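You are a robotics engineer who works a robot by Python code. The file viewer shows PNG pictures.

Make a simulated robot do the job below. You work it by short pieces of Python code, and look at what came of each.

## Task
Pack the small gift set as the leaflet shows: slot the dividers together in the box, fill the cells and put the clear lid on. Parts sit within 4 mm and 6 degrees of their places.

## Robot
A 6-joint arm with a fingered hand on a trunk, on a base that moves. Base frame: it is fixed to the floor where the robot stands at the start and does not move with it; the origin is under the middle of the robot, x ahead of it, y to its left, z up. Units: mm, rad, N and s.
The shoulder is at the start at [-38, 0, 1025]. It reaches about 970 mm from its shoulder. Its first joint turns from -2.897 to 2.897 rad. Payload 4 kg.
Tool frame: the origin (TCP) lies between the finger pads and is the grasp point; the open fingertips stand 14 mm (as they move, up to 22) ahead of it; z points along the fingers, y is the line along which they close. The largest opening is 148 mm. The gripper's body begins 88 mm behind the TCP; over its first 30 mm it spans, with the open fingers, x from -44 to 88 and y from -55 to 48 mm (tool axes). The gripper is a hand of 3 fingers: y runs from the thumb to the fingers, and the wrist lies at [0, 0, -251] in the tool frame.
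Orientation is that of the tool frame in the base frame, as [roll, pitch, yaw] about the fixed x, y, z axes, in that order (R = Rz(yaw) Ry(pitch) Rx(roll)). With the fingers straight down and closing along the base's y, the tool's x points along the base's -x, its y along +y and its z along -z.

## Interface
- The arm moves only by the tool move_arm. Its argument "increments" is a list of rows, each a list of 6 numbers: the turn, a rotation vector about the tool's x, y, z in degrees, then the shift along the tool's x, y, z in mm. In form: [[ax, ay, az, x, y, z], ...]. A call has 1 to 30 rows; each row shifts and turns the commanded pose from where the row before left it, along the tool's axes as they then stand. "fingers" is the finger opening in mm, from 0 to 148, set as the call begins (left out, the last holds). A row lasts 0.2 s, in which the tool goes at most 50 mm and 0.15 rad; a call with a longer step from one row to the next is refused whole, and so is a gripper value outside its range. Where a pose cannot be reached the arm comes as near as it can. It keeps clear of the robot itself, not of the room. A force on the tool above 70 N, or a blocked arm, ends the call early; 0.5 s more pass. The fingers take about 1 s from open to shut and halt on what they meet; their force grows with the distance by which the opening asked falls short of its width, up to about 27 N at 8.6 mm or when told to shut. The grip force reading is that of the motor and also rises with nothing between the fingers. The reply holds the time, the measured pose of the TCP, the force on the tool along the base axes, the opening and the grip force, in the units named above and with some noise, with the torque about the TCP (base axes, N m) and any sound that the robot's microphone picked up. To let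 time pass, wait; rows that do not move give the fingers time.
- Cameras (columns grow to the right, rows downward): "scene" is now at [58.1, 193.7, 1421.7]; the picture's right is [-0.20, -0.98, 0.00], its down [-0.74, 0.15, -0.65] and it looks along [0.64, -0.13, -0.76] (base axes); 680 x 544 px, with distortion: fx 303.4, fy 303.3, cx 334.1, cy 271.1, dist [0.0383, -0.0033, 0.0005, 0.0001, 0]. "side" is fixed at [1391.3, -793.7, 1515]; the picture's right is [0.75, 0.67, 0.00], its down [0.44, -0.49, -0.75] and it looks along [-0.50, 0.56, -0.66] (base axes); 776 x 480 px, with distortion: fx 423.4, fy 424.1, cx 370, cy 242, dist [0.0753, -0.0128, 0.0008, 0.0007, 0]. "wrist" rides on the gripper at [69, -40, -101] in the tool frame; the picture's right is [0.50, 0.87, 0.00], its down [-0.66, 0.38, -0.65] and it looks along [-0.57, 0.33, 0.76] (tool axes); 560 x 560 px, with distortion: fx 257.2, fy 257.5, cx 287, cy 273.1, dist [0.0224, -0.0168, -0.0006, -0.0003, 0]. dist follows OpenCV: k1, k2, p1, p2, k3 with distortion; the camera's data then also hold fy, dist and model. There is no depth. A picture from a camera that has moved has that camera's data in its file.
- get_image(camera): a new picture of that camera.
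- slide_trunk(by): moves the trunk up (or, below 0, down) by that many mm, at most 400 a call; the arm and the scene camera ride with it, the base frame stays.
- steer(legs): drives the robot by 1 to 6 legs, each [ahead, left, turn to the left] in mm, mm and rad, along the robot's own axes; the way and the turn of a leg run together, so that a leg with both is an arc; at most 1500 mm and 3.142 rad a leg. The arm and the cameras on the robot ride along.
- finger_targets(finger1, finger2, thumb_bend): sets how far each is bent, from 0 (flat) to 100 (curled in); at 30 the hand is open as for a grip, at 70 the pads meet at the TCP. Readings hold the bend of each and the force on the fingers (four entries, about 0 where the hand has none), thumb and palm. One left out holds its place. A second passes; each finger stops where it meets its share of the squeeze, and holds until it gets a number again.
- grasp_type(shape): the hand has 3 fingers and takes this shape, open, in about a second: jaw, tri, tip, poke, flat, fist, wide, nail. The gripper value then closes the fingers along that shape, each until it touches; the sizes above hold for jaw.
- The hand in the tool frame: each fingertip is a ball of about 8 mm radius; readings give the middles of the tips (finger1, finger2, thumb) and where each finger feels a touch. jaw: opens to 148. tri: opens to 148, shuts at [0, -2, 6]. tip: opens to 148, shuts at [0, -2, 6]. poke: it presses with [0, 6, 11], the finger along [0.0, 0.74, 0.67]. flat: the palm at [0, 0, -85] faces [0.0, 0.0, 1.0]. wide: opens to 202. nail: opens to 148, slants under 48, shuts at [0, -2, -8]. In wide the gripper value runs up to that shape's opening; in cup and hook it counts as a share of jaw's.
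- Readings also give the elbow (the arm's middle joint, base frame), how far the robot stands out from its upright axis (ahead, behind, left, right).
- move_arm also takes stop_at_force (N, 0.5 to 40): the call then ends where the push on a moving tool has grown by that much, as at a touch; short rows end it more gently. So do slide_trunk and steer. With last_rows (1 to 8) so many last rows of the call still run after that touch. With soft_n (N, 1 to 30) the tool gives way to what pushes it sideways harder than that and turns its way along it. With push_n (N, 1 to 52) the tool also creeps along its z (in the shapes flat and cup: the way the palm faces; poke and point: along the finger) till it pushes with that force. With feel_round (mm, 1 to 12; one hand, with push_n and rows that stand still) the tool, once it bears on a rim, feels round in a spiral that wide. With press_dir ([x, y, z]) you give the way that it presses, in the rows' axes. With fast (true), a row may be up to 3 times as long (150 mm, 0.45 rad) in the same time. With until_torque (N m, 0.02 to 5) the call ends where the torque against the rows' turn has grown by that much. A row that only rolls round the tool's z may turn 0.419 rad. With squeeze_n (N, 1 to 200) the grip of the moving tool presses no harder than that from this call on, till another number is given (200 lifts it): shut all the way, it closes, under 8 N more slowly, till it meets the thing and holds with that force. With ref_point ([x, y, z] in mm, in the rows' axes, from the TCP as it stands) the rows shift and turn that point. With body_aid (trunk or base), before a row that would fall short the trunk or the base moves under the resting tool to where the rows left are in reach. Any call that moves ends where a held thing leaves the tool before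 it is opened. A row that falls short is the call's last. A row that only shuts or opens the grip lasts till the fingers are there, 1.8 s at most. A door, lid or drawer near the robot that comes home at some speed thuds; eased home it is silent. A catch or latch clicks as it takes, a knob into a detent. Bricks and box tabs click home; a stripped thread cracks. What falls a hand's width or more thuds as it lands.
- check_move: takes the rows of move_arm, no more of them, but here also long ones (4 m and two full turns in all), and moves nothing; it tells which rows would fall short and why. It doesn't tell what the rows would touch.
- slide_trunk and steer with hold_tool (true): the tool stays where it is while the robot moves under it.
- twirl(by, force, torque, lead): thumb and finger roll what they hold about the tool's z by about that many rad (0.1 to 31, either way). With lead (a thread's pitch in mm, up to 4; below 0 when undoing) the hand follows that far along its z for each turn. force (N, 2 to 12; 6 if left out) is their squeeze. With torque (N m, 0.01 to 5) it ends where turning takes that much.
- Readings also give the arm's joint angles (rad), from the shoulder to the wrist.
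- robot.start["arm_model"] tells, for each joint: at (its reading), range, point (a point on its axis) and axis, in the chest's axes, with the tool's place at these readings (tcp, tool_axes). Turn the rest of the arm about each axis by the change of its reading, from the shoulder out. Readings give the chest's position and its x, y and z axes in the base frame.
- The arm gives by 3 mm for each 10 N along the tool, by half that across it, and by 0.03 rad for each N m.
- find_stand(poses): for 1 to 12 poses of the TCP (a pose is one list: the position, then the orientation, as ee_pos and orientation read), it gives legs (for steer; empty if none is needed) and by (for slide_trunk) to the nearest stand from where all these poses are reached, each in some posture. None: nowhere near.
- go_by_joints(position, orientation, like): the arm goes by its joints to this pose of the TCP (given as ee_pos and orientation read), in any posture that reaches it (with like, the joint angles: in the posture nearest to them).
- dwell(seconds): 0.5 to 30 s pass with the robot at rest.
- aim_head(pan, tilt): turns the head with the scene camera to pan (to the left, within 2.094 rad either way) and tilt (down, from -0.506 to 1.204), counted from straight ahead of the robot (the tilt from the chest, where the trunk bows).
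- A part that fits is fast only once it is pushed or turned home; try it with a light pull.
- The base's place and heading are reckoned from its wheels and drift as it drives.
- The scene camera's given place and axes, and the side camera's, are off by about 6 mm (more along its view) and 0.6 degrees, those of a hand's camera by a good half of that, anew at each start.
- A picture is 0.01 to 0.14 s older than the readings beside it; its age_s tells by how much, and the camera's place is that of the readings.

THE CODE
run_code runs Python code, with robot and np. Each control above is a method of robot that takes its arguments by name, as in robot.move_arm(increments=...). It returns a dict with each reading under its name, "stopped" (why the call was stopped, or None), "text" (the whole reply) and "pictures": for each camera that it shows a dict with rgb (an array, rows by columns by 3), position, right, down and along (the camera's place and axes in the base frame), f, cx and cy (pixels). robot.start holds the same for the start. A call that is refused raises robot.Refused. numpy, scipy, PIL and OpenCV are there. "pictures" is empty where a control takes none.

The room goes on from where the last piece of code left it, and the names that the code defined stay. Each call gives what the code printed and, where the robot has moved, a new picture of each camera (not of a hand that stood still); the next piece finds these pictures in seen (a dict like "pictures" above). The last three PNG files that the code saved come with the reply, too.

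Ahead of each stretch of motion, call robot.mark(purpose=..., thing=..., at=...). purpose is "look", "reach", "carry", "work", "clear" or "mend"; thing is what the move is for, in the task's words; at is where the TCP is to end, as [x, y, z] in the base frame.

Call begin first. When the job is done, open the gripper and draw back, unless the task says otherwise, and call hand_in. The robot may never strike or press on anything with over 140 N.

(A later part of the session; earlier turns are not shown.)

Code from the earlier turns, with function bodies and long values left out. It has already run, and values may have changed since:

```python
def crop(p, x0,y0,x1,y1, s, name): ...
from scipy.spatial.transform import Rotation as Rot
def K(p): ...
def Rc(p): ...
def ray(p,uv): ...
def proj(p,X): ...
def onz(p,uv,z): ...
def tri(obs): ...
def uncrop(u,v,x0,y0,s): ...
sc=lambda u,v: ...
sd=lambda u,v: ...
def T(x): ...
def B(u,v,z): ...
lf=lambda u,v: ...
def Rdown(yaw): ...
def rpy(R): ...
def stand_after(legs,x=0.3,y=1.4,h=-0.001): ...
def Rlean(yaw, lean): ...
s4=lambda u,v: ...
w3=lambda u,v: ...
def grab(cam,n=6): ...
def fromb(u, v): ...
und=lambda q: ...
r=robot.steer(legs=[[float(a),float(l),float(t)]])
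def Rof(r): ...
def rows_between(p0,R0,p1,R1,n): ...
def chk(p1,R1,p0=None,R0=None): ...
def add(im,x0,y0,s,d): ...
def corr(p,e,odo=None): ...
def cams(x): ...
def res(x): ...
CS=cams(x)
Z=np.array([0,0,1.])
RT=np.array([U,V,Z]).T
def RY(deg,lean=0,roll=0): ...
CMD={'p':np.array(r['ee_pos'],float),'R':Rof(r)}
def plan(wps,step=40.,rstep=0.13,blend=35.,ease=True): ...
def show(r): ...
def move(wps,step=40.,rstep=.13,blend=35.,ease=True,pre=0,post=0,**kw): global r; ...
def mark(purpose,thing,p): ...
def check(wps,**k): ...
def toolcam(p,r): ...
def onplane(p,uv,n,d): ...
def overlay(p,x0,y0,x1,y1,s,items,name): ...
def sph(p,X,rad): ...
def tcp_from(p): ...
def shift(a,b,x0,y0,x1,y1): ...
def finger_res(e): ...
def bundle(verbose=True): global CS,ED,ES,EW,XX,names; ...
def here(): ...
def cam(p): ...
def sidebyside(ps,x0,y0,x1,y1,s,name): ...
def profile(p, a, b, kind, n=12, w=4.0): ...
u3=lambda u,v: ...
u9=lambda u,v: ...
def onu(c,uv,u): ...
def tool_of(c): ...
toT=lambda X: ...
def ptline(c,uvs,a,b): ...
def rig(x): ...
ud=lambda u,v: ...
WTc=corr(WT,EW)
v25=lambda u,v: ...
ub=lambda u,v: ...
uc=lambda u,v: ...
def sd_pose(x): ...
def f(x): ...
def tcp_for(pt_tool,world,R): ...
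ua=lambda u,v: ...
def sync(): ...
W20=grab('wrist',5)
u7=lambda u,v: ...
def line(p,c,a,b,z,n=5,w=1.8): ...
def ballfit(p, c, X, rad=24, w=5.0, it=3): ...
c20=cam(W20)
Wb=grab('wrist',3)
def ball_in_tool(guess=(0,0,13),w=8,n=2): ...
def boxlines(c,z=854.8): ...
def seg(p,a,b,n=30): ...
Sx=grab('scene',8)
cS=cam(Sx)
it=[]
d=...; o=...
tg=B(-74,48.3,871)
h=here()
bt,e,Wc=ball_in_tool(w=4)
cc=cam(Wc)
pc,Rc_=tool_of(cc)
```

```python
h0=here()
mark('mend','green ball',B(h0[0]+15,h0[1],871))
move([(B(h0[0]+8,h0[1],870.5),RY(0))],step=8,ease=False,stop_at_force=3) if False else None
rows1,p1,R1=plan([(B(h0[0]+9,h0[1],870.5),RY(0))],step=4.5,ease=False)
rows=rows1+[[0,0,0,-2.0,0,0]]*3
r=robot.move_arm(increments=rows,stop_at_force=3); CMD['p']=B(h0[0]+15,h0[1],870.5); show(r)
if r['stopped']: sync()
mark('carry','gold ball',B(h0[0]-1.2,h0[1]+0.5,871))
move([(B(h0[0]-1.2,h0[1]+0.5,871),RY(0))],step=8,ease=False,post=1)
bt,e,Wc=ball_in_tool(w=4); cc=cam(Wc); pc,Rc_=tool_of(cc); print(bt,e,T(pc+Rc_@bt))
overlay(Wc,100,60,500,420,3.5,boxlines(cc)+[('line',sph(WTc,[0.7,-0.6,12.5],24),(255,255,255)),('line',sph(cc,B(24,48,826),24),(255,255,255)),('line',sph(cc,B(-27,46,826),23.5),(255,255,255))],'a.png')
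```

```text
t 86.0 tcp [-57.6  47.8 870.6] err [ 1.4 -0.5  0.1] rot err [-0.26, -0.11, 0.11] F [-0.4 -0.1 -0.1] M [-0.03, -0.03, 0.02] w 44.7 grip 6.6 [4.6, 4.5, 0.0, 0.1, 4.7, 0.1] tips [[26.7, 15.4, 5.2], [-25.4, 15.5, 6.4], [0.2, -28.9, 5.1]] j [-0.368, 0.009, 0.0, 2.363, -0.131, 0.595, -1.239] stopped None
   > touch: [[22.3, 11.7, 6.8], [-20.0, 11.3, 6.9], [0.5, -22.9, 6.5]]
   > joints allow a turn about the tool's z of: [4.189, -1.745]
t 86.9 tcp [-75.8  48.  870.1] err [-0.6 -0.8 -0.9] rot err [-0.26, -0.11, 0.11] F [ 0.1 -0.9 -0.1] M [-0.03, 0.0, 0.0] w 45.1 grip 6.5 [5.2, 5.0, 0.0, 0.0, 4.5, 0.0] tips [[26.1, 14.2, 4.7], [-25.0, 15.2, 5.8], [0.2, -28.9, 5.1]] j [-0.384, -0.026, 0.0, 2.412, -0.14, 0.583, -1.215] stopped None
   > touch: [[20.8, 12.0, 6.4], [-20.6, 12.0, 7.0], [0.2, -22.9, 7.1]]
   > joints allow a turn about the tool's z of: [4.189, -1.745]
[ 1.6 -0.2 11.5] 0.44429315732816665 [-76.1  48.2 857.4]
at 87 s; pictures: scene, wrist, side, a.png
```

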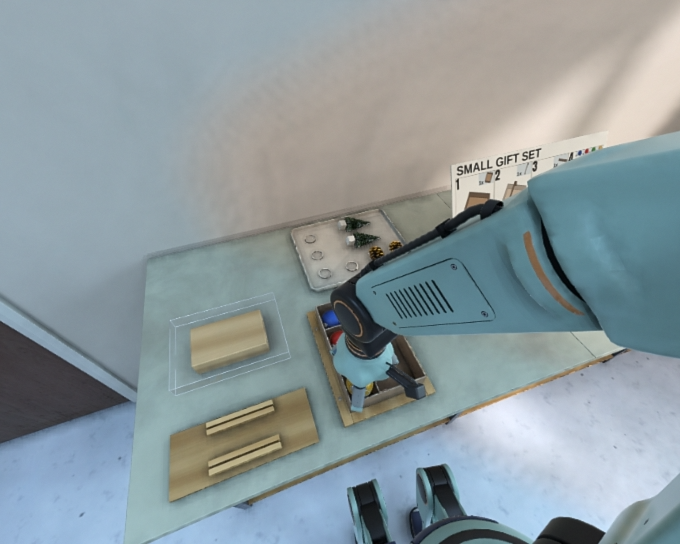

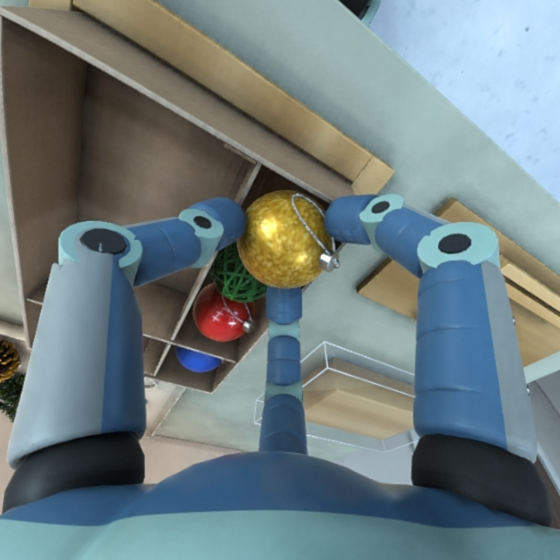

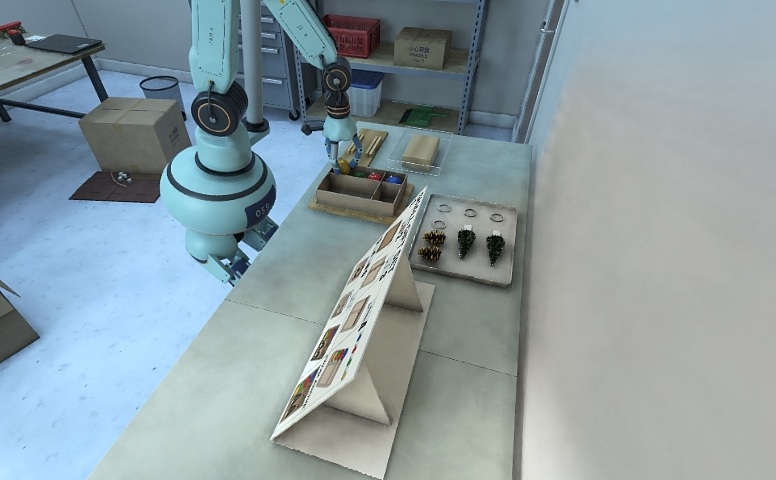

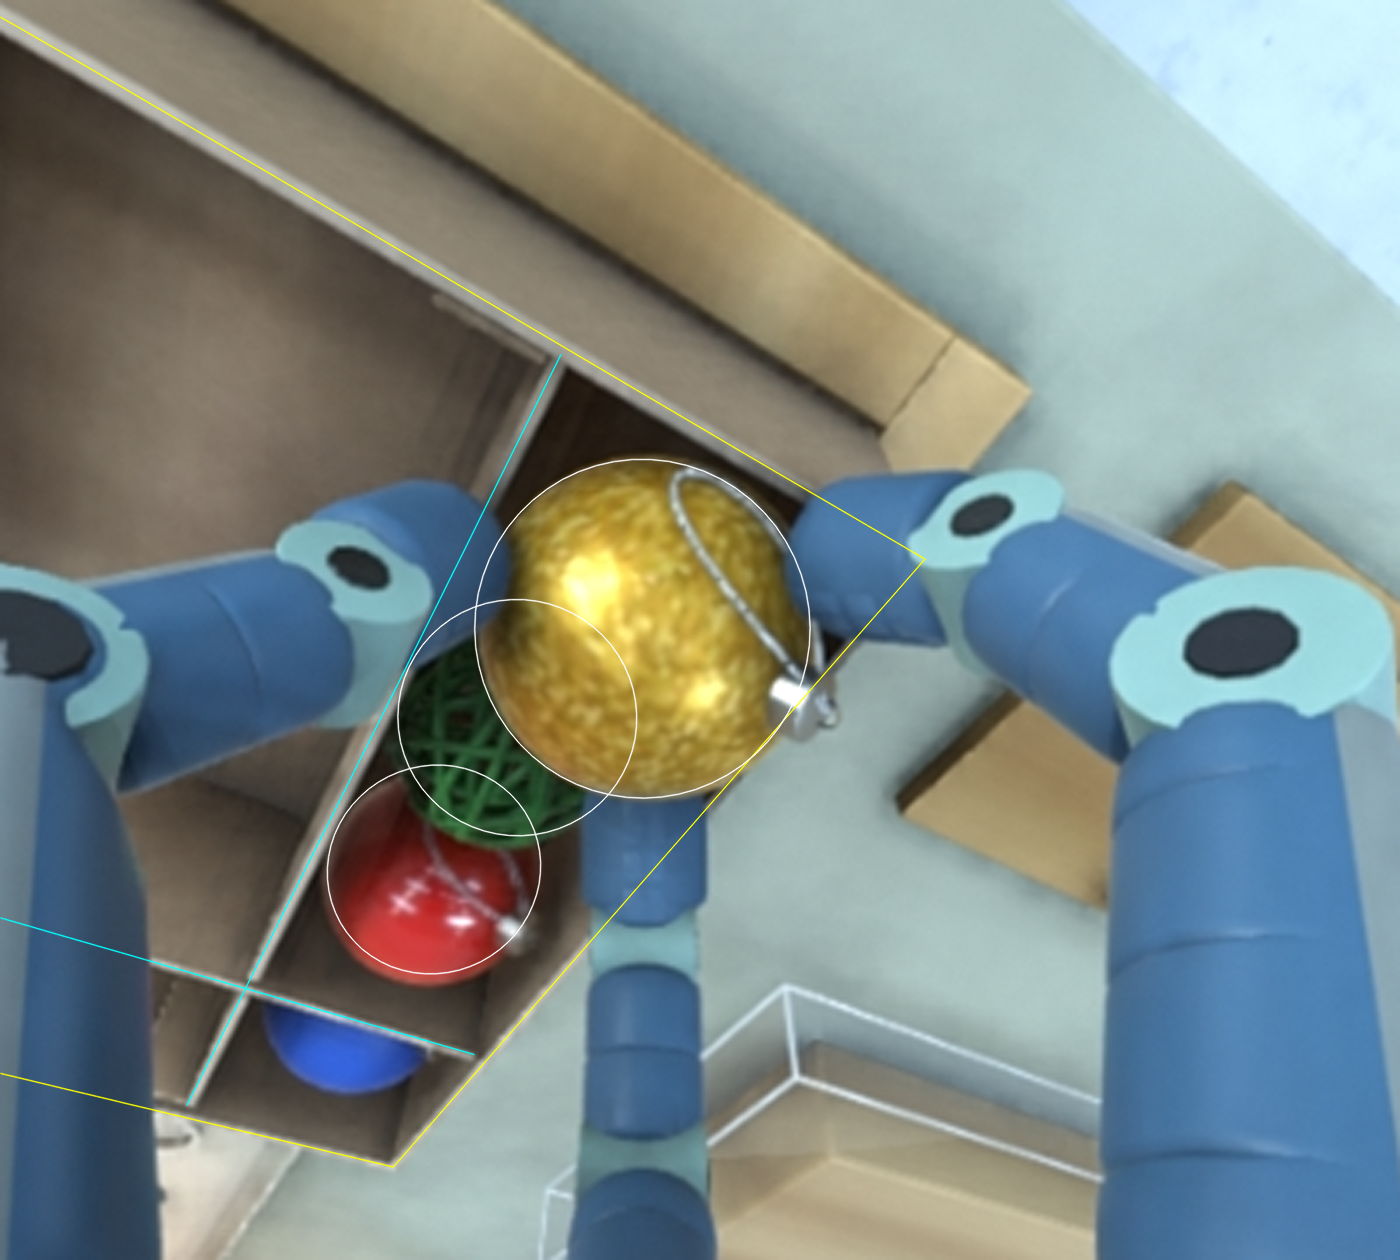

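```python
mark('clear','gold ball',CMD['p']+[0,0,27])
move([],pre=3,fingers=54)
Wg=grab('wrist',3); cg=cam(Wg)
crop(Wg,140,100,440,400,4,'a.png')
# tree and cone places from the pictures already taken
crop(W20,0,10,170,230,6,'b.png')
for k,p in dict(W20=W20,Wb=Wb).items(): print(k,T(tool_of(cam(p))[0]))
crop(grab('side',6),410,215,520,275,12,'c.png')
```

```text
t 88.4 tcp [-75.3  48.  870.2] err [-0.1 -0.8 -0.8] rot err [-0.26, -0.0, 0.11] F [ 0.5 -0.4  0.6] M [0.0, 0.01, 0.0] w 52.6 grip 0.0 [0.4, 0.0, 0.0, 0.1, 0.0, 0.1] tips [[29.9, 17.8, 4.6], [-27.6, 17.1, 6.2], [0.2, -33.8, 5.4]] j [-0.382, -0.026, 0.0, 2.41, -0.138, 0.585, -1.218] stopped None
   > mean force: [0.22, 0.22, 0.82]
   > touch: [[28.8, 16.3, 14.2], -, -]
   > joints allow a turn about the tool's z of: [4.189, -1.745]
W20 [293.8  13.9 904.6]
Wb [306.3  13.6 843.5]
at 88 s; pictures: scene, wrist, side, a.png, b.png, c.png
```

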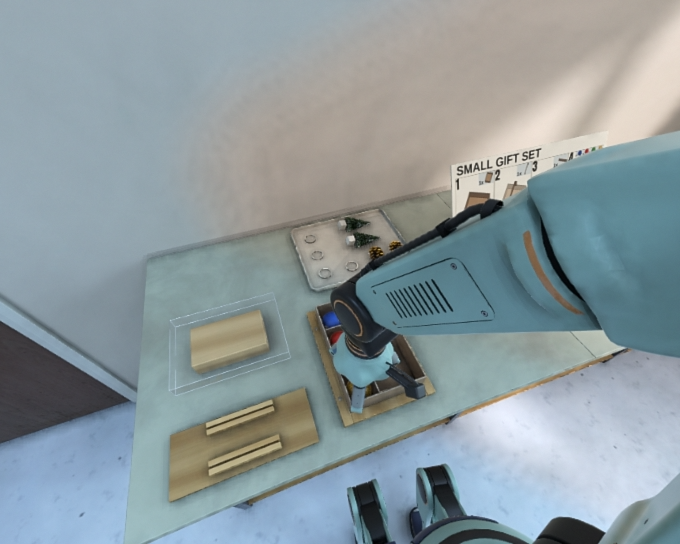

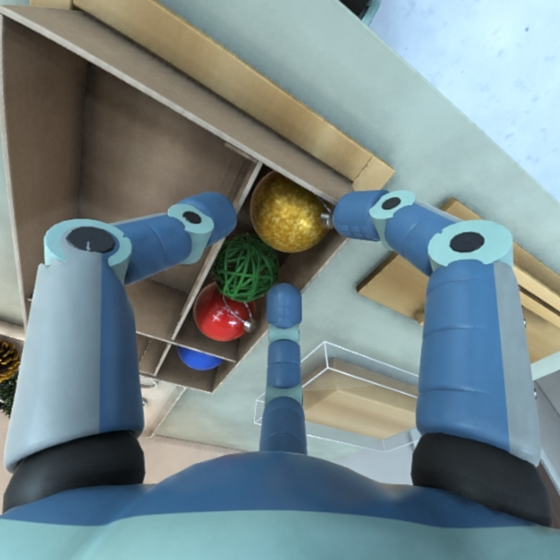

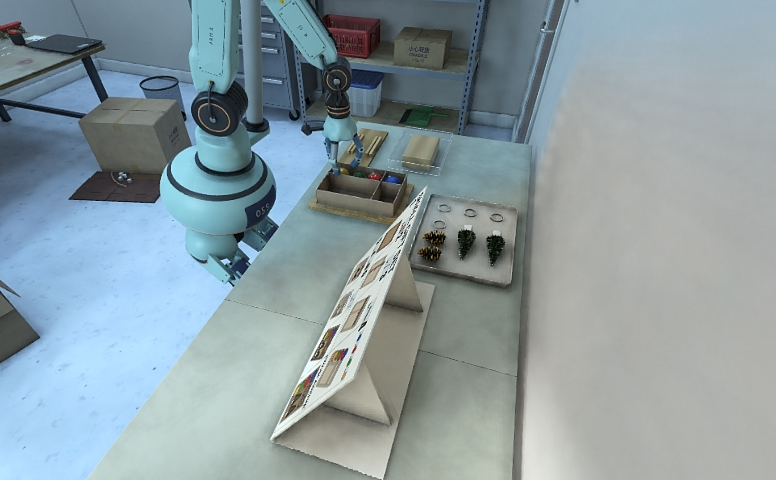

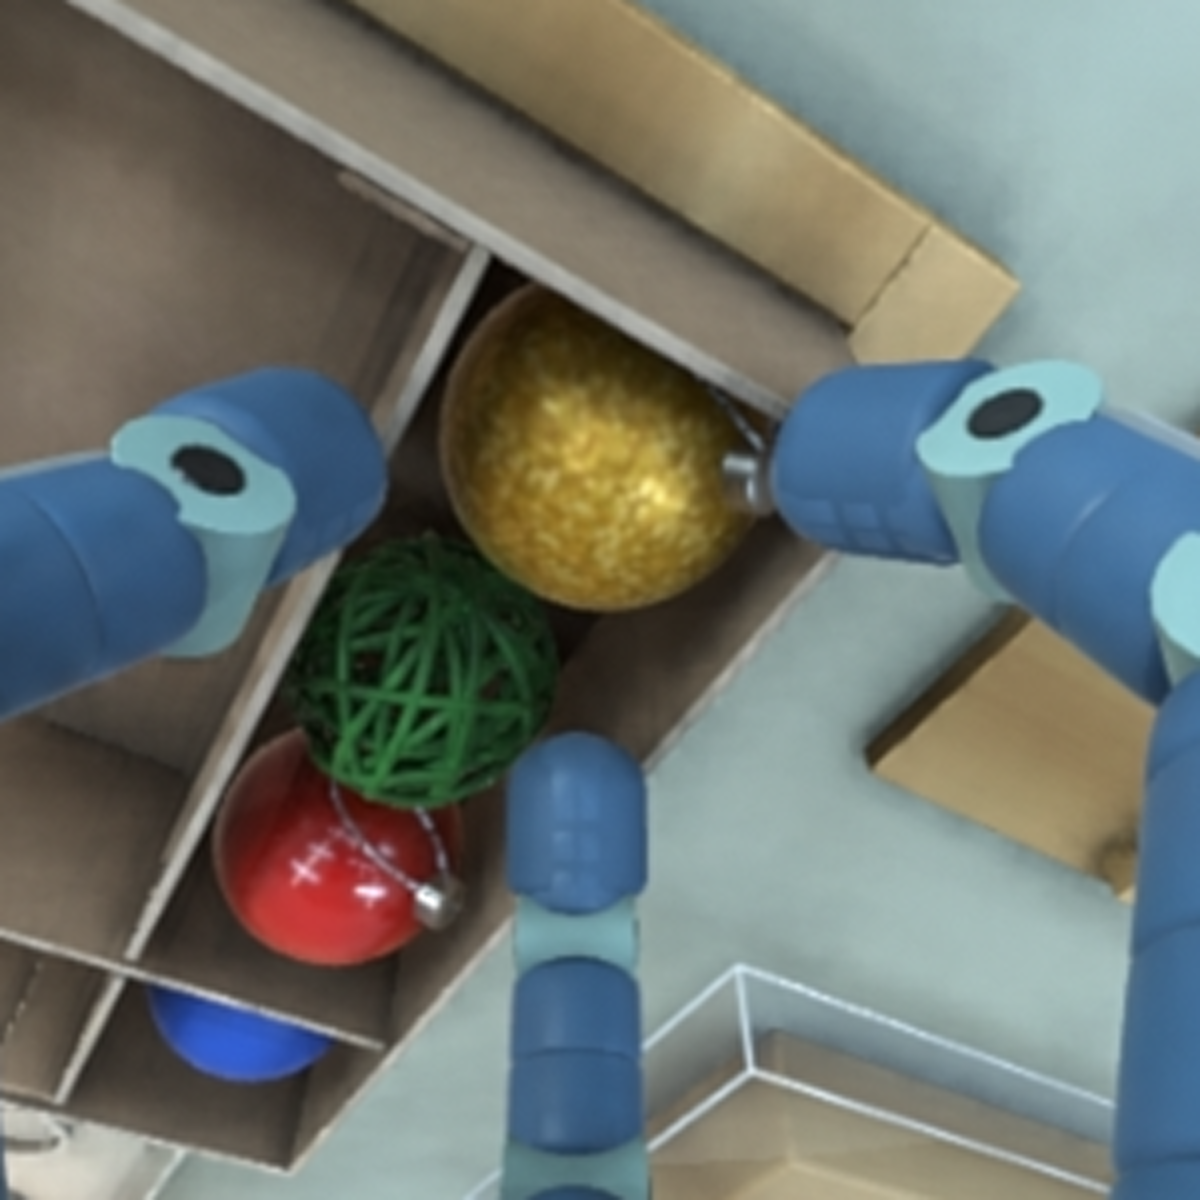

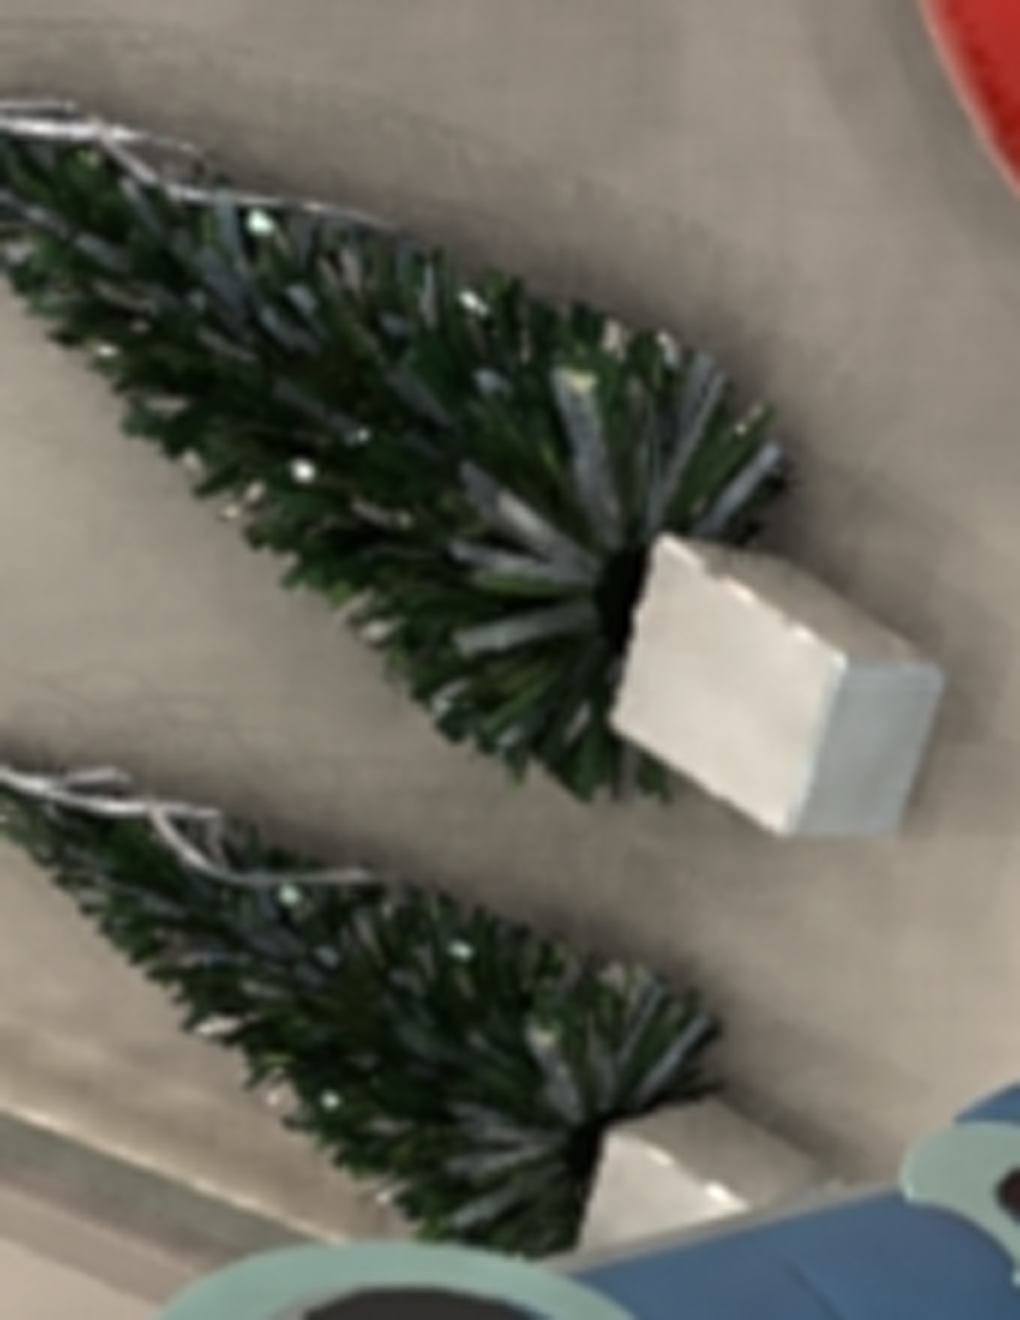

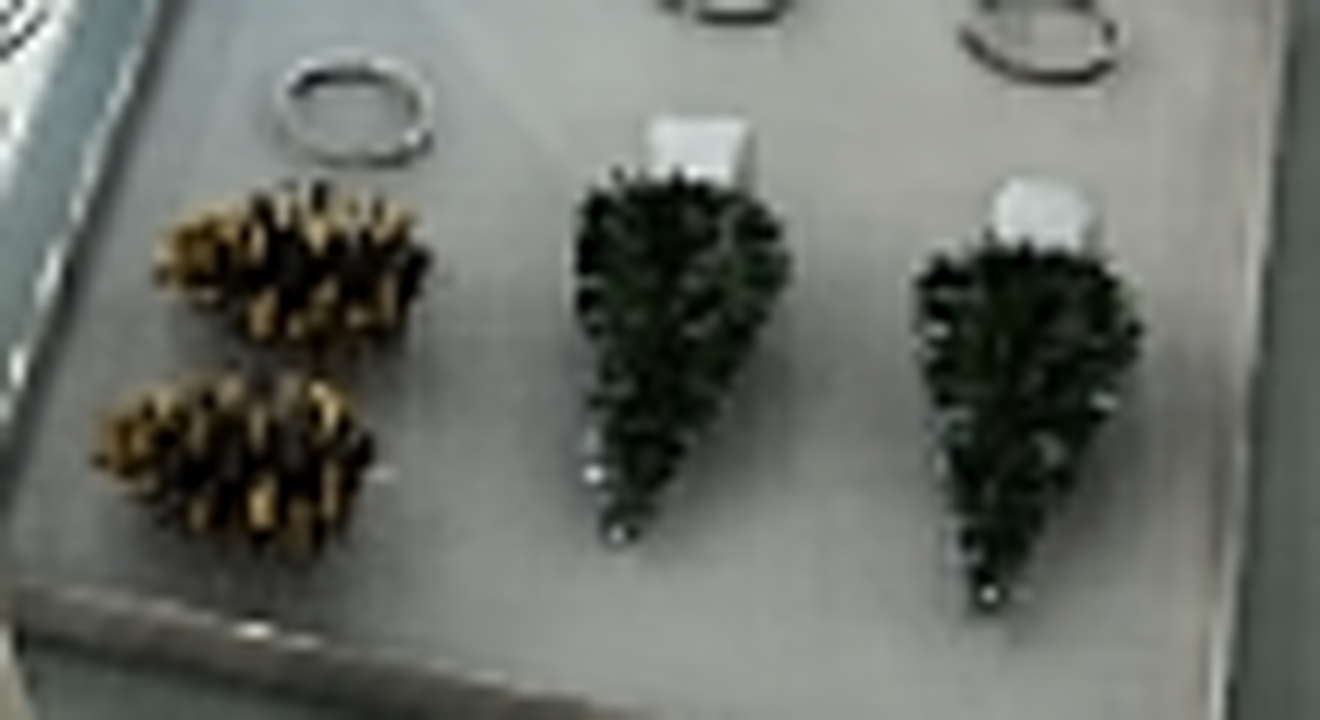

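```python
cD=CS['D']; cS2=CS['S2']; cW2=CS['W2']; cS1=CS['S1']
sdv=lambda u,v:(cD,uncrop(u,v,410,215,12)); s2=lambda u,v:(cS2,uncrop(u,v,280,195,8)); w2=lambda u,v:(cW2,uncrop(u,v,230,80,4)); s1=lambda u,v:(cS1,uncrop(u,v,180,200,5))
for k,o in {'t1 tip':[sdv(620,540),s2(803,347),w2(195,868),s1(540,208)],'t2 tip':[sdv(988,607),s2(728,225),w2(152,938),s1(480,146)],
 'c1 tip':[sdv(155,265),s2(820,555),s1(563,342)],'c2 tip':[sdv(92,450),s2(985,510),s1(660,291)],'c1 mid':[sdv(320,268),s2(775,475),w2(317,815)],'c2 mid':[sdv(260,460),s2(938,432),w2(211,785)]}.items():
    x_,e=tri(o); print(k,T(x_),e)
crop(Wb,0,30,150,290,6,'a.png')
cb=cam(Wb); w20=lambda u,v:(c20,uncrop(u,v,0,10,6))
for nm,q in [('a',(663,535)),('b',(843,656)),('c',(785,838)),('d',(612,718))]: print(nm,[T(onz(c20,w20(*q)[1],z)).tolist().__repr__()[:0] or T(onz(c20,w20(*q)[1],z)) for z in (832,836)])
```

```text
t1 tip [ 309.4 -178.5  809.1] [1.0, 1.4, 1.7, 1.9]
t2 tip [ 379.1 -178.7  808.8] [3.0, 0.8, 0.8, 1.7]
c1 tip [ 206.2 -135.2  818.1] [0.2, 0.4, 0.5]
c2 tip [ 205.9 -195.7  818.8] [0.5, 0.1, 0.4]
c1 mid [ 239.3 -134.2  822.9] [2.1, 1.3, 3.2]
c2 mid [ 238.9 -194.8  823.6] [1.2, 0.9, 2.0]
a [array([301.2, -96. , 832. ]), array([299.3, -94.2, 836. ])]
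b [array([303.2, -79.9, 832. ]), array([301.2, -78.4, 836. ])]
c [array([324.2, -82.7, 832. ]), array([321.7, -81.2, 836. ])]
d [array([320.9, -99.2, 832. ]), array([318.5, -97.3, 836. ])]
at 88 s; pictures: a.png
```

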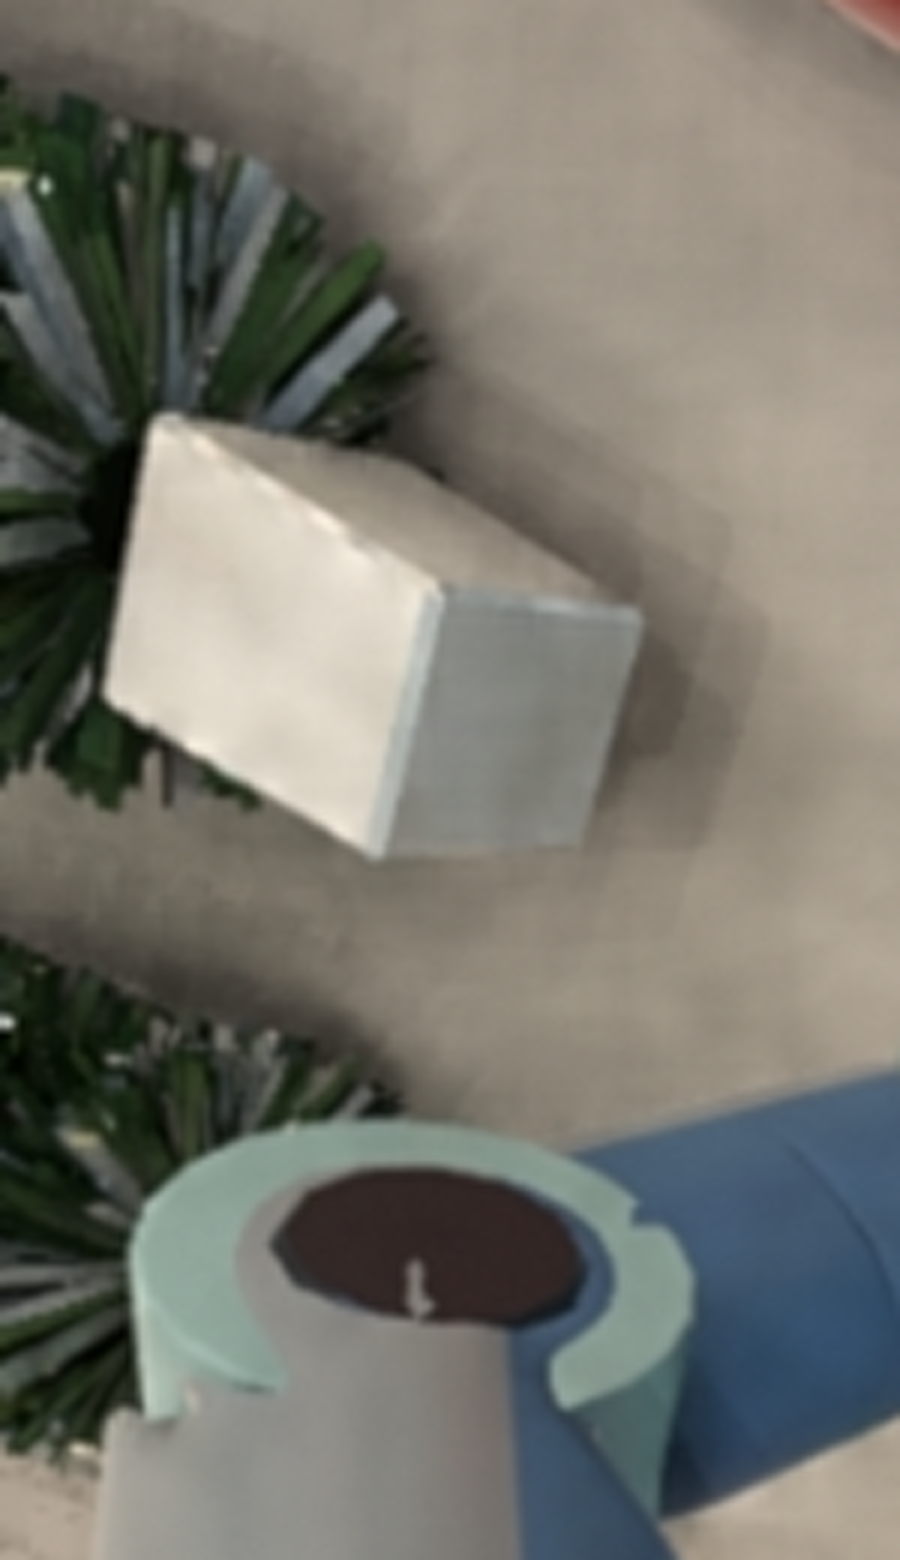

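```python
wb=lambda u,v:(cb,uncrop(u,v,0,30,6))
cube={}
for nm,q,q2 in [('a',(663,535),(165,413)),('b',(843,656),(435,590)),('c',(785,838),(378,858)),('d',(612,718),(104,692)),('e',(940,667),(641,610)),('f',(890,832),(581,846))]:
    x_,e=tri([w20(*q),wb(*q2)]); cube[nm]=T(x_); print(nm,T(x_),e)
print('foot end middle',(cube['b']+cube['c']+cube['e']+cube['f'])/4)
print(T(tri([s2(560,362),w2(345,945),s1(378,255)])[0]),T(tri([s2(485,240),w2(295,1012),s1(322,185)])[0]))
```

```text
a [301.  -96.9 830. ] [1.1, 1.1]
b [300.5 -78.8 835.4] [0.9, 0.9]
c [322.3 -82.5 833.5] [1.0, 1.0]
d [319.2 -98.9 833.2] [0.9, 0.9]
e [306.7 -77.3 813.6] [1.2, 1.2]
f [327.3 -79.2 814.1] [0.9, 0.9]
foot end middle [314.2 -79.5 824.2]
[310.9 -82.8 831. ] [381.6 -82.  829.3]
at 88 s; pictures: none, as the robot has not moved
```

```python
def finger_pts(rt):
    DIP=np.array([np.interp(rt,[7,32,82],[24.5,48,78]),np.interp(rt,[7,32,82],[-9.4,-10.5,-16.2])]); PIP=np.array([np.interp(rt,[7,32,82],[40.5,57.7,67.2]),np.interp(rt,[7,32,82],[-38.4,-42,-47.4])])
    ch=[(np.array([rt,5.8]),8.7),(DIP,9.8),(PIP,11),(np.array([41,-81.]),12)]; out=[]
    for (a,ra),(b,rb) in zip(ch,ch[1:]):
        for t in np.linspace(0,1,5): out.append((a+(b-a)*t,ra+(rb-ra)*t))
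    return out
def hand_spheres(p,R,rt):
    out=[]
    for i,ang in enumerate((30,150,-90)):
        e=np.array([np.cos(np.radians(ang)),np.sin(np.radians(ang)),0])
        out+=[(i,T(p+R@(e*q[0]+Z*q[1])),rad) for q,rad in finger_pts(rt)]
    return out
def cone_dist(x,foot,tip):
    a=(tip-foot)/np.linalg.norm(tip-foot); s=(x-foot)@a; rr=np.linalg.norm(x-foot-s*a)
    ss=np.linspace(24,102,40); return np.min(np.hypot(s-ss,np.maximum(rr-(21-(ss-24)*19/78),0)))
def tree_grasp(foot,tip,s,lean,up=2.,tiltfrac=0.9,skew=13.5,y0=7.):
    f=B(*foot);t=B(*tip); a=(t-f)/np.linalg.norm(t-f); P=f+a*s
    ah=a*[1,1,0];ah/=np.linalg.norm(ah); inc=np.arcsin(-a[2])*tiltfrac; a2=ah*np.cos(inc)-Z*np.sin(inc)
    xx=-a2; zz=-Z-(-Z@xx)*xx; zz/=np.linalg.norm(zz); R=np.array([xx,np.cross(zz,xx),zz]).T
    R=R@Rot.from_rotvec([-np.radians(lean),0,0]).as_matrix()@Rot.from_rotvec([0,0,np.radians(skew)]).as_matrix()
    return P-R@np.array([0,-y0,5.8+up]),R
T1=(np.array([311.5,-78,828.]),np.array([309.4,-178.5,808.5])); T2=(np.array([382,-78,827.]),np.array([379.3,-178.6,808.]))
rim=[T(onz(c20,v25(*q),815)) for q in [(20,497),(450,668),(630,735)]]; print('tray rim',rim)
for nm,tr,other,lean in [('t1',T1,T2,0),('t1',T1,T2,3),('t1',T1,T2,6),('t2',T2,T1,13),('t2',T2,T1,16),('t2',T2,T1,19)]:
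    p,R=tree_grasp(*tr,56,lean); hs=hand_spheres(p,R,31)
    cl=[round(min(cone_dist(x_,*other)-rad for i,x_,rad in hs if i==k),1) for k in range(3)]
    own=[round(min(cone_dist(x_,*tr)-rad for i,x_,rad in hs if i==k),1) for k in range(3)]
    low=[round(min(x_[2]-rad for i,x_,rad in hs if i==k),1) for k in range(3)]
    cone=min((np.linalg.norm((x_-[236,-135,822])/[29,20,20])-1)*25-rad for i,x_,rad in hs)
    print(nm,lean,T(p),(RT.T@R[:,2]).round(2).tolist(),'other',cl,'own',own,'low',low,'cone',round(cone,1),'maxu',round(max(x_[0]+rad for i,x_,rad in hs if x_[2]<835),1),check([(B(0,0,920),RY(0)),(p-R[:,2]*50,R),(p,R)]).split('\n')[0])
```

```text
tray rim [array([ 428.2, -172.4,  815. ]), array([429.7, -32.6, 815. ]), array([428. ,  44.9, 815. ])]
t1 0 [ 317.1 -136.1  824.7] [0.0, 0.17, -0.99] other [np.float64(5.6), np.float64(39.1), np.float64(68.5)] own [np.float64(1.0), np.float64(1.3), np.float64(-0.1)] low [np.float64(814.2), np.float64(805.2), np.float64(811.6)] cone 2.8 maxu 353.8 every row is in reach
t1 3 [ 316.7 -136.1  825.1] [0.06, 0.17, -0.98] other [np.float64(7.5), np.float64(39.4), np.float64(68.5)] own [np.float64(0.9), np.float64(1.3), np.float64(-0.1)] low [np.float64(815.6), np.float64(806.0), np.float64(810.4)] cone 1.1 maxu 353.2 every row is in reach
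t1 6 [ 316.2 -136.1  825.4] [0.11, 0.17, -0.98] other [np.float64(9.5), np.float64(39.6), np.float64(68.5)] own [np.float64(0.9), np.float64(1.4), np.float64(-0.1)] low [np.float64(817.1), np.float64(806.8), np.float64(809.2)] cone -0.4 maxu 349.9 every row is in reach
t2 13 [ 385.3 -136.3  825.3] [0.23, 0.16, -0.96] other [np.float64(68.4), np.float64(68.1), np.float64(1.7)] own [np.float64(0.8), np.float64(1.4), np.float64(-0.1)] low [np.float64(819.6), np.float64(808.1), np.float64(805.6)] cone 49.6 maxu 418.8 would fall short: row 19 (row 19: the arm is stretched; short by 7.0 mm and 0.0 rad; the last pose is in reach with the trunk moved by 50.0 mm; with body_aid the robot looks for a place from which the rows are in reach)
t2 16 [ 384.8 -136.3  825.6] [0.28, 0.15, -0.95] other [np.float64(68.1), np.float64(67.8), np.float64(-0.1)] own [np.float64(0.8), np.float64(1.4), np.float64(-0.0)] low [np.float64(820.9), np.float64(808.8), np.float64(804.4)] cone 46.8 maxu 418.1 every row is in reach
t2 19 [ 384.3 -136.3  825.8] [0.33, 0.15, -0.93] other [np.float64(67.6), np.float64(67.5), np.float64(-2.6)] own [np.float64(0.8), np.float64(1.4), np.float64(-0.0)] low [np.float64(822.3), np.float64(809.5), np.float64(803.2)] cone 43.9 maxu 415.7 every row is in reach
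at 88 s; pictures: scene, wrist, side
```

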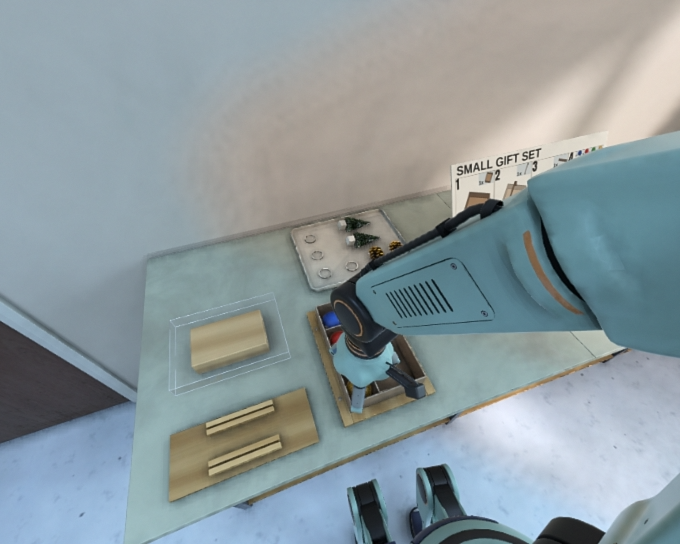

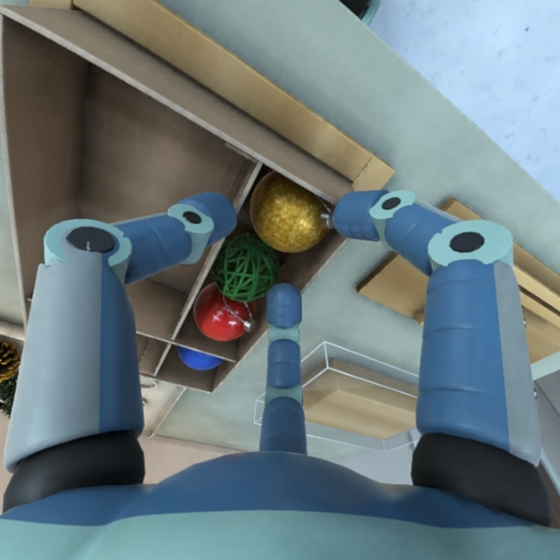

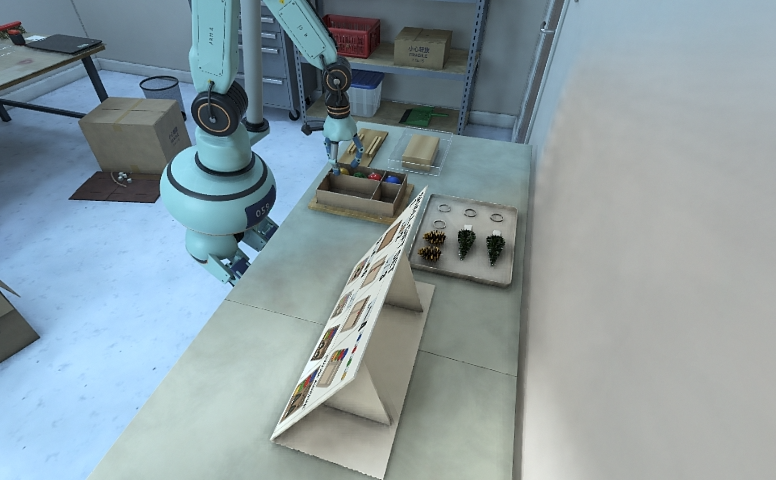

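```python
pt1,Rt1=tree_grasp(*T1,56,-1)
h=here()
wp=[(B(h[0],h[1],902),RY(0)),(B(200,-95,905),RY(-75)),(pt1-Rt1[:,2]*52,Rt1)]
print(check(wp,step=38,blend=25))
mark('reach','tree',pt1)
move(wp,step=38,blend=25,fingers=52,post=1)
W21=grab('wrist',5); c21=cam(W21); S21=grab('scene',5)
def tree_items(c,foot,tip,col=(255,255,0)):
    f=B(*foot);t=B(*tip);a=(t-f)/np.linalg.norm(t-f); e_=np.cross(a,Z);e_/=np.linalg.norm(e_);n_=np.cross(e_,a); th=np.linspace(0,2*np.pi,40)[:,None]
    it=[('line',seg(c,f,t),col)]
    for s_ in(24,56,90): it.append(('line',proj(c,f+a*s_+(21-(s_-24)*19/78)*(np.cos(th)*e_+np.sin(th)*n_)),col))
    for s_ in(0,19): it.append(('line',proj(c,[f+a*s_+9.5*(i*e_+j*n_) for i,j in[(1,1),(1,-1),(-1,-1),(-1,1),(1,1)]]),col))
    return it
overlay(W21,60,0,560,400,3,tree_items(c21,*T1)+tree_items(c21,*T2,(0,255,255)),'a.png')
crop(S21,305,285,430,420,8,'b.png')
```

```text
would fall short: row 17 (row 17: the arm is stretched; short by 7.0 mm and 0.035 rad; the last pose is in reach with the trunk moved by 50.0 mm; with body_aid the robot looks for a place from which the rows are in reach)
fingertips at the last pose, as now bent (base frame): [[1073.0, -24.0, 876.0], [1083.0, -82.0, 865.0], [1028.0, -63.0, 873.0]]
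t 92.3 tcp [ 311.3 -141.9  878.9] err [-6.6  3.1  3.1] rot err [-0.71, -0.35, 1.42] F [ 0.8 -0.4 -0.6] M [0.02, -0.03, 0.01] w 50.7 grip 0.0 [0.0, 0.0, 0.0, 0.0, 0.0, 0.0] tips [[30.2, 17.1, 6.0], [-30.0, 16.7, 6.9], [0.2, -33.8, 5.4]] j [0.098, 1.124, 0.0, 0.236, 0.171, 1.641, 0.007] stopped None
   > out of reach, approached as far as the arm can: row 17 (row 17: the arm is stretched; short by 7.0 mm and 0.035 rad)
   > joints allow a turn about the tool's z of: [2.967, -2.967]
at 92 s; pictures: scene, wrist, side, a.png, b.png
```

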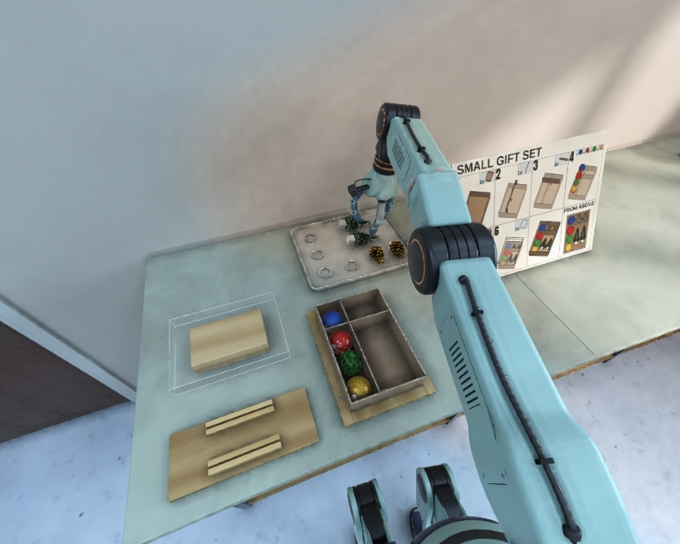

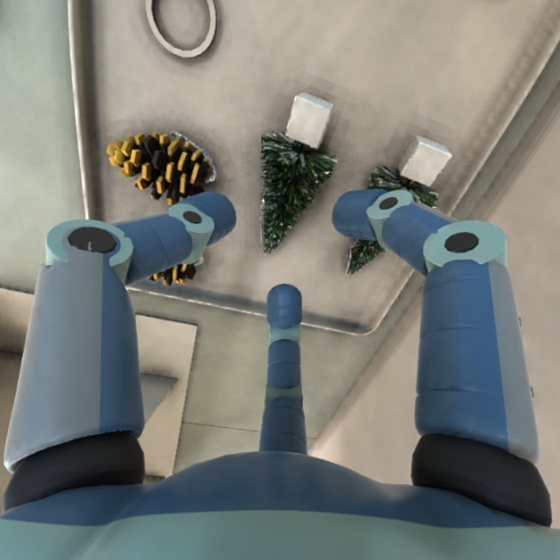

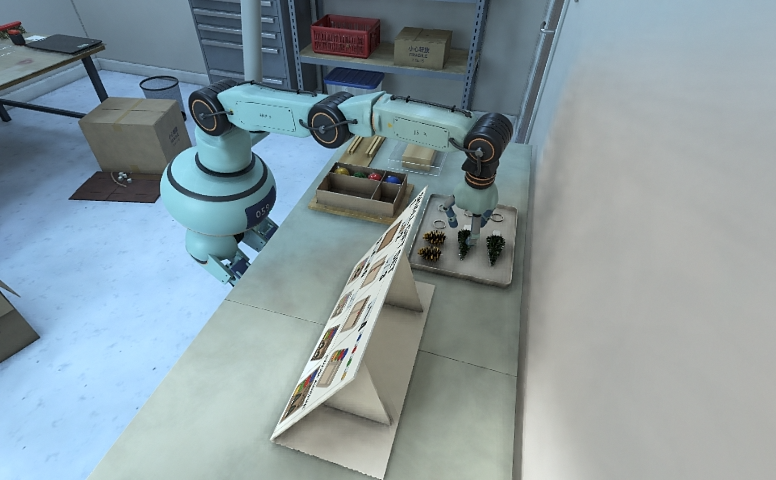

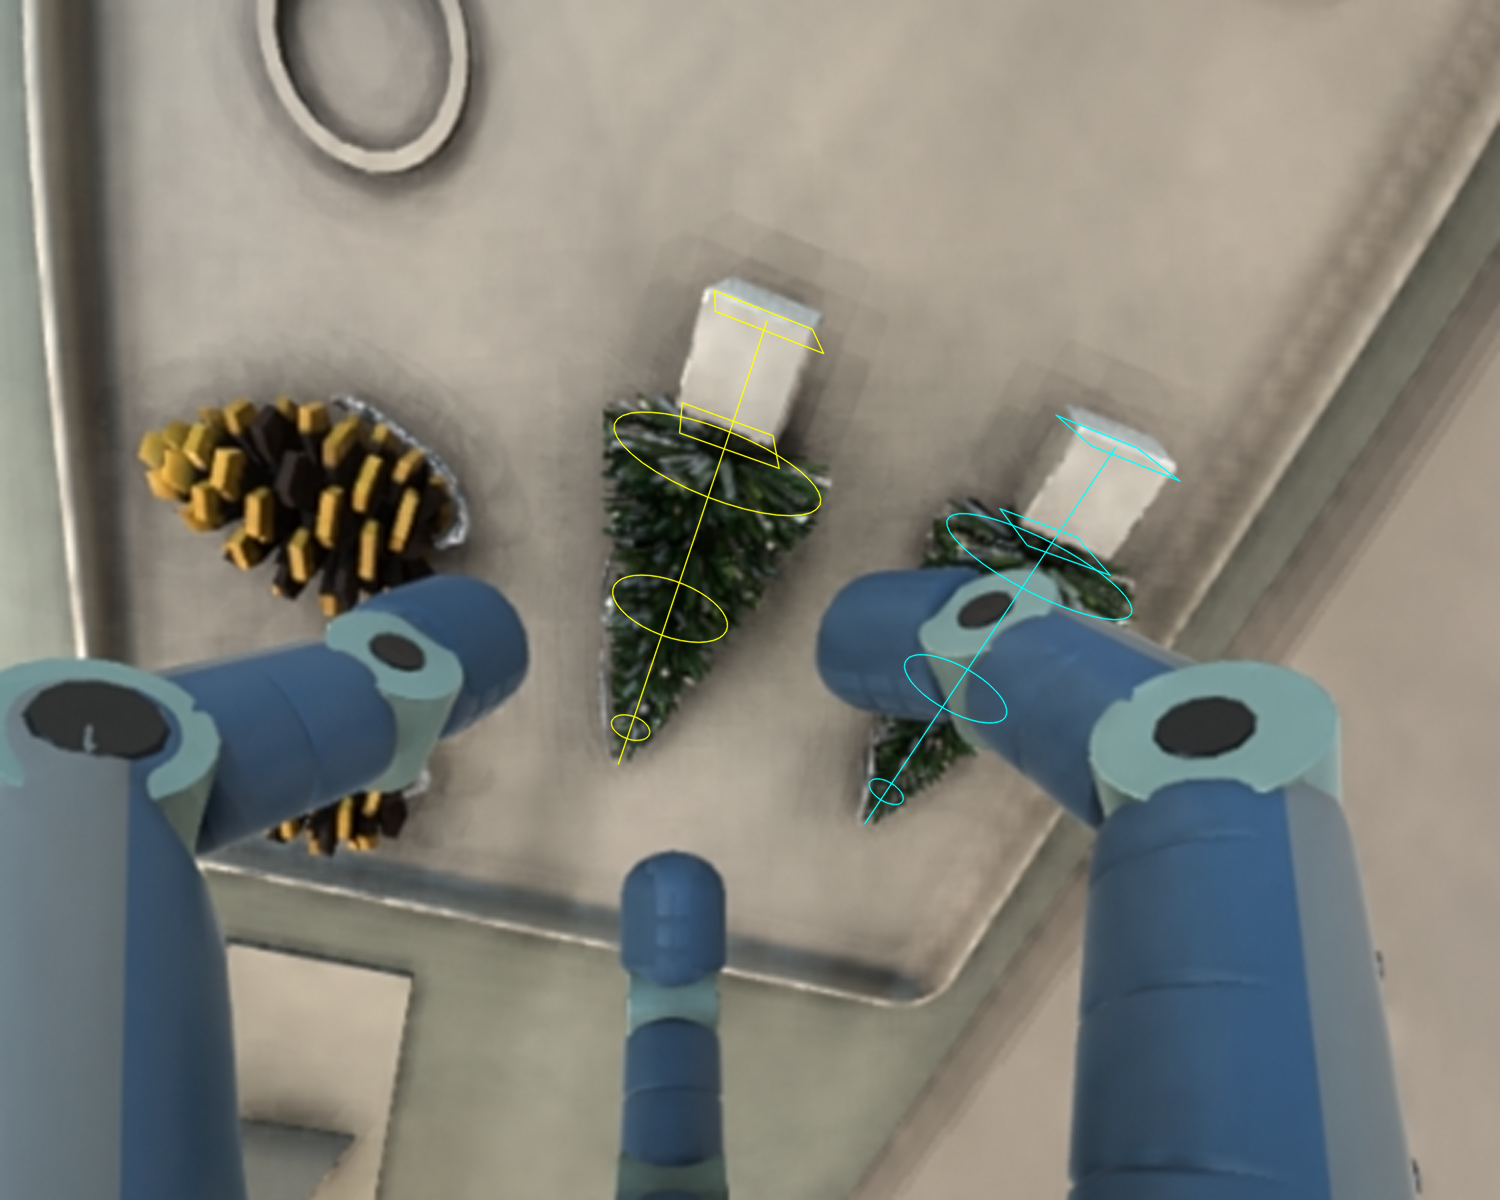

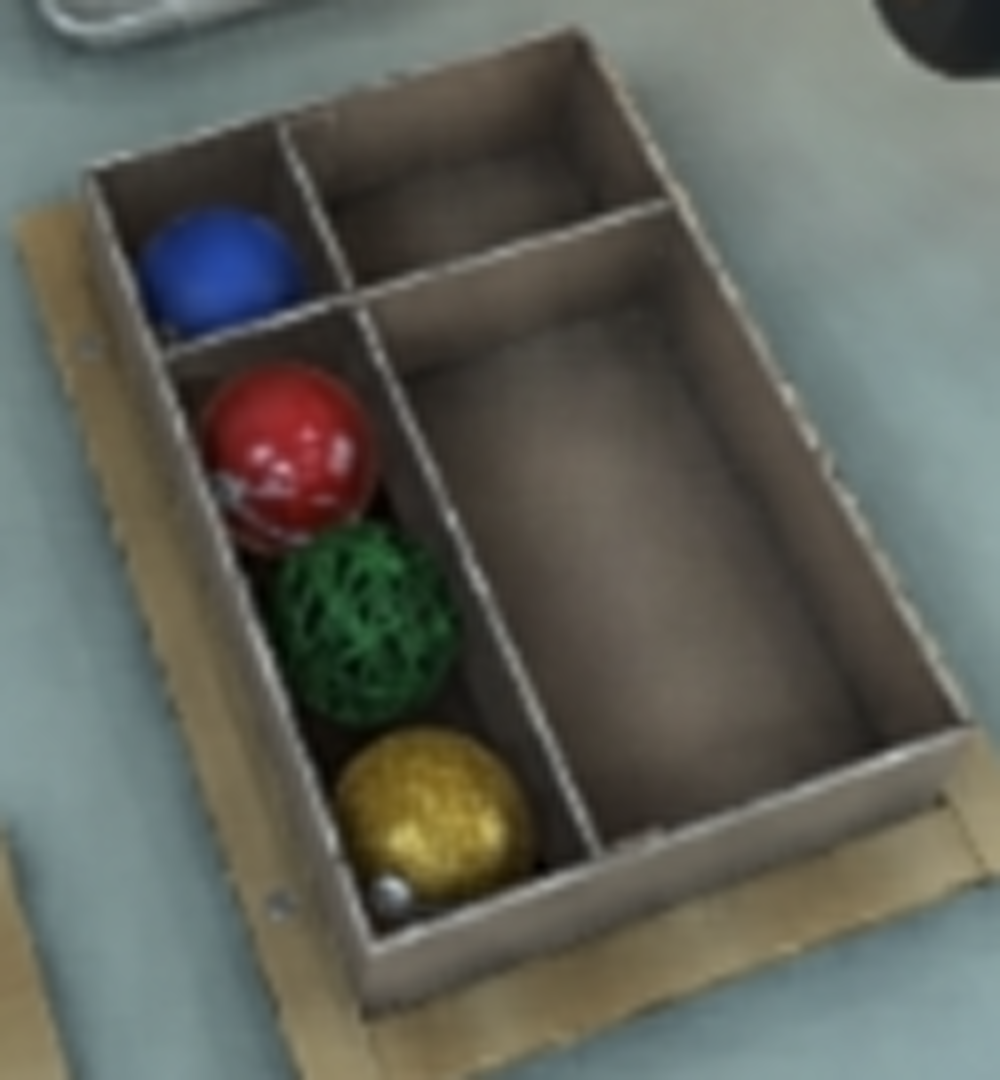

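```python
print(robot.check_move(increments=[[0,0,0,0,0,0]])['text'])
print('if cmd',[np.round(CMD['p']+CMD['R']@np.array(t)).tolist() for t in r['fingertips']])
print('if measured',[np.round(np.array(r['ee_pos'])+Rof(r)@np.array(t)).tolist() for t in r['fingertips']])
v3=lambda u,v:uncrop(u,v,60,0,3)
print('cone1 base/tip',T(onz(c21,v3(455,510),823)),T(onz(c21,v3(142,452),819)),'foot top corners',[T(onz(c21,v3(*q),z)) for q,z in [((707,292),838),((815,330),838),((680,395),834),((775,440),834)]],'tip',T(onz(c21,v3(620,755),809)))
print('t2',[T(onz(c21,v3(*q),z)) for q,z in [((1078,428),837),((1177,470),837),((868,822),809)]])
T1=(np.array([311,-76.5,828.5]),np.array([309.4,-177.5,808.5]))
for lean in(1,2,3,4):
    p,R=tree_grasp(*T1,56,lean); print(lean,check([(p-R[:,2]*35,R),(p,R)],step=15).split('\n')[0])
```

```text
every row is in reach
fingertips at the last pose, as now bent (base frame): [[1065.0, -24.0, 876.0], [1077.0, -83.0, 867.0], [1021.0, -64.0, 874.0]]
if cmd [[1072.0, -25.0, 874.0], [1082.0, -83.0, 863.0], [1027.0, -63.0, 872.0]]
if measured [[1064.0, -25.0, 877.0], [1075.0, -83.0, 867.0], [1020.0, -64.0, 875.0]]
cone1 base/tip [ 263.6 -124.8  823. ] [ 204.5 -132.   819. ] foot top corners [array([300. , -77.6, 838. ]), array([318.3, -77.5, 838. ]), array([300.1, -92.7, 834. ]), array([318.3, -94.6, 834. ])] tip [ 309.3 -175.5  809. ]
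t2 [array([368.3, -77.8, 837. ]), array([389.5, -78.7, 837. ]), array([ 379.7, -177.3,  809. ])]
1 every row is in reach
2 every row is in reach
3 every row is in reach
4 every row is in reach
at 92 s; pictures: scene, wrist, side
```

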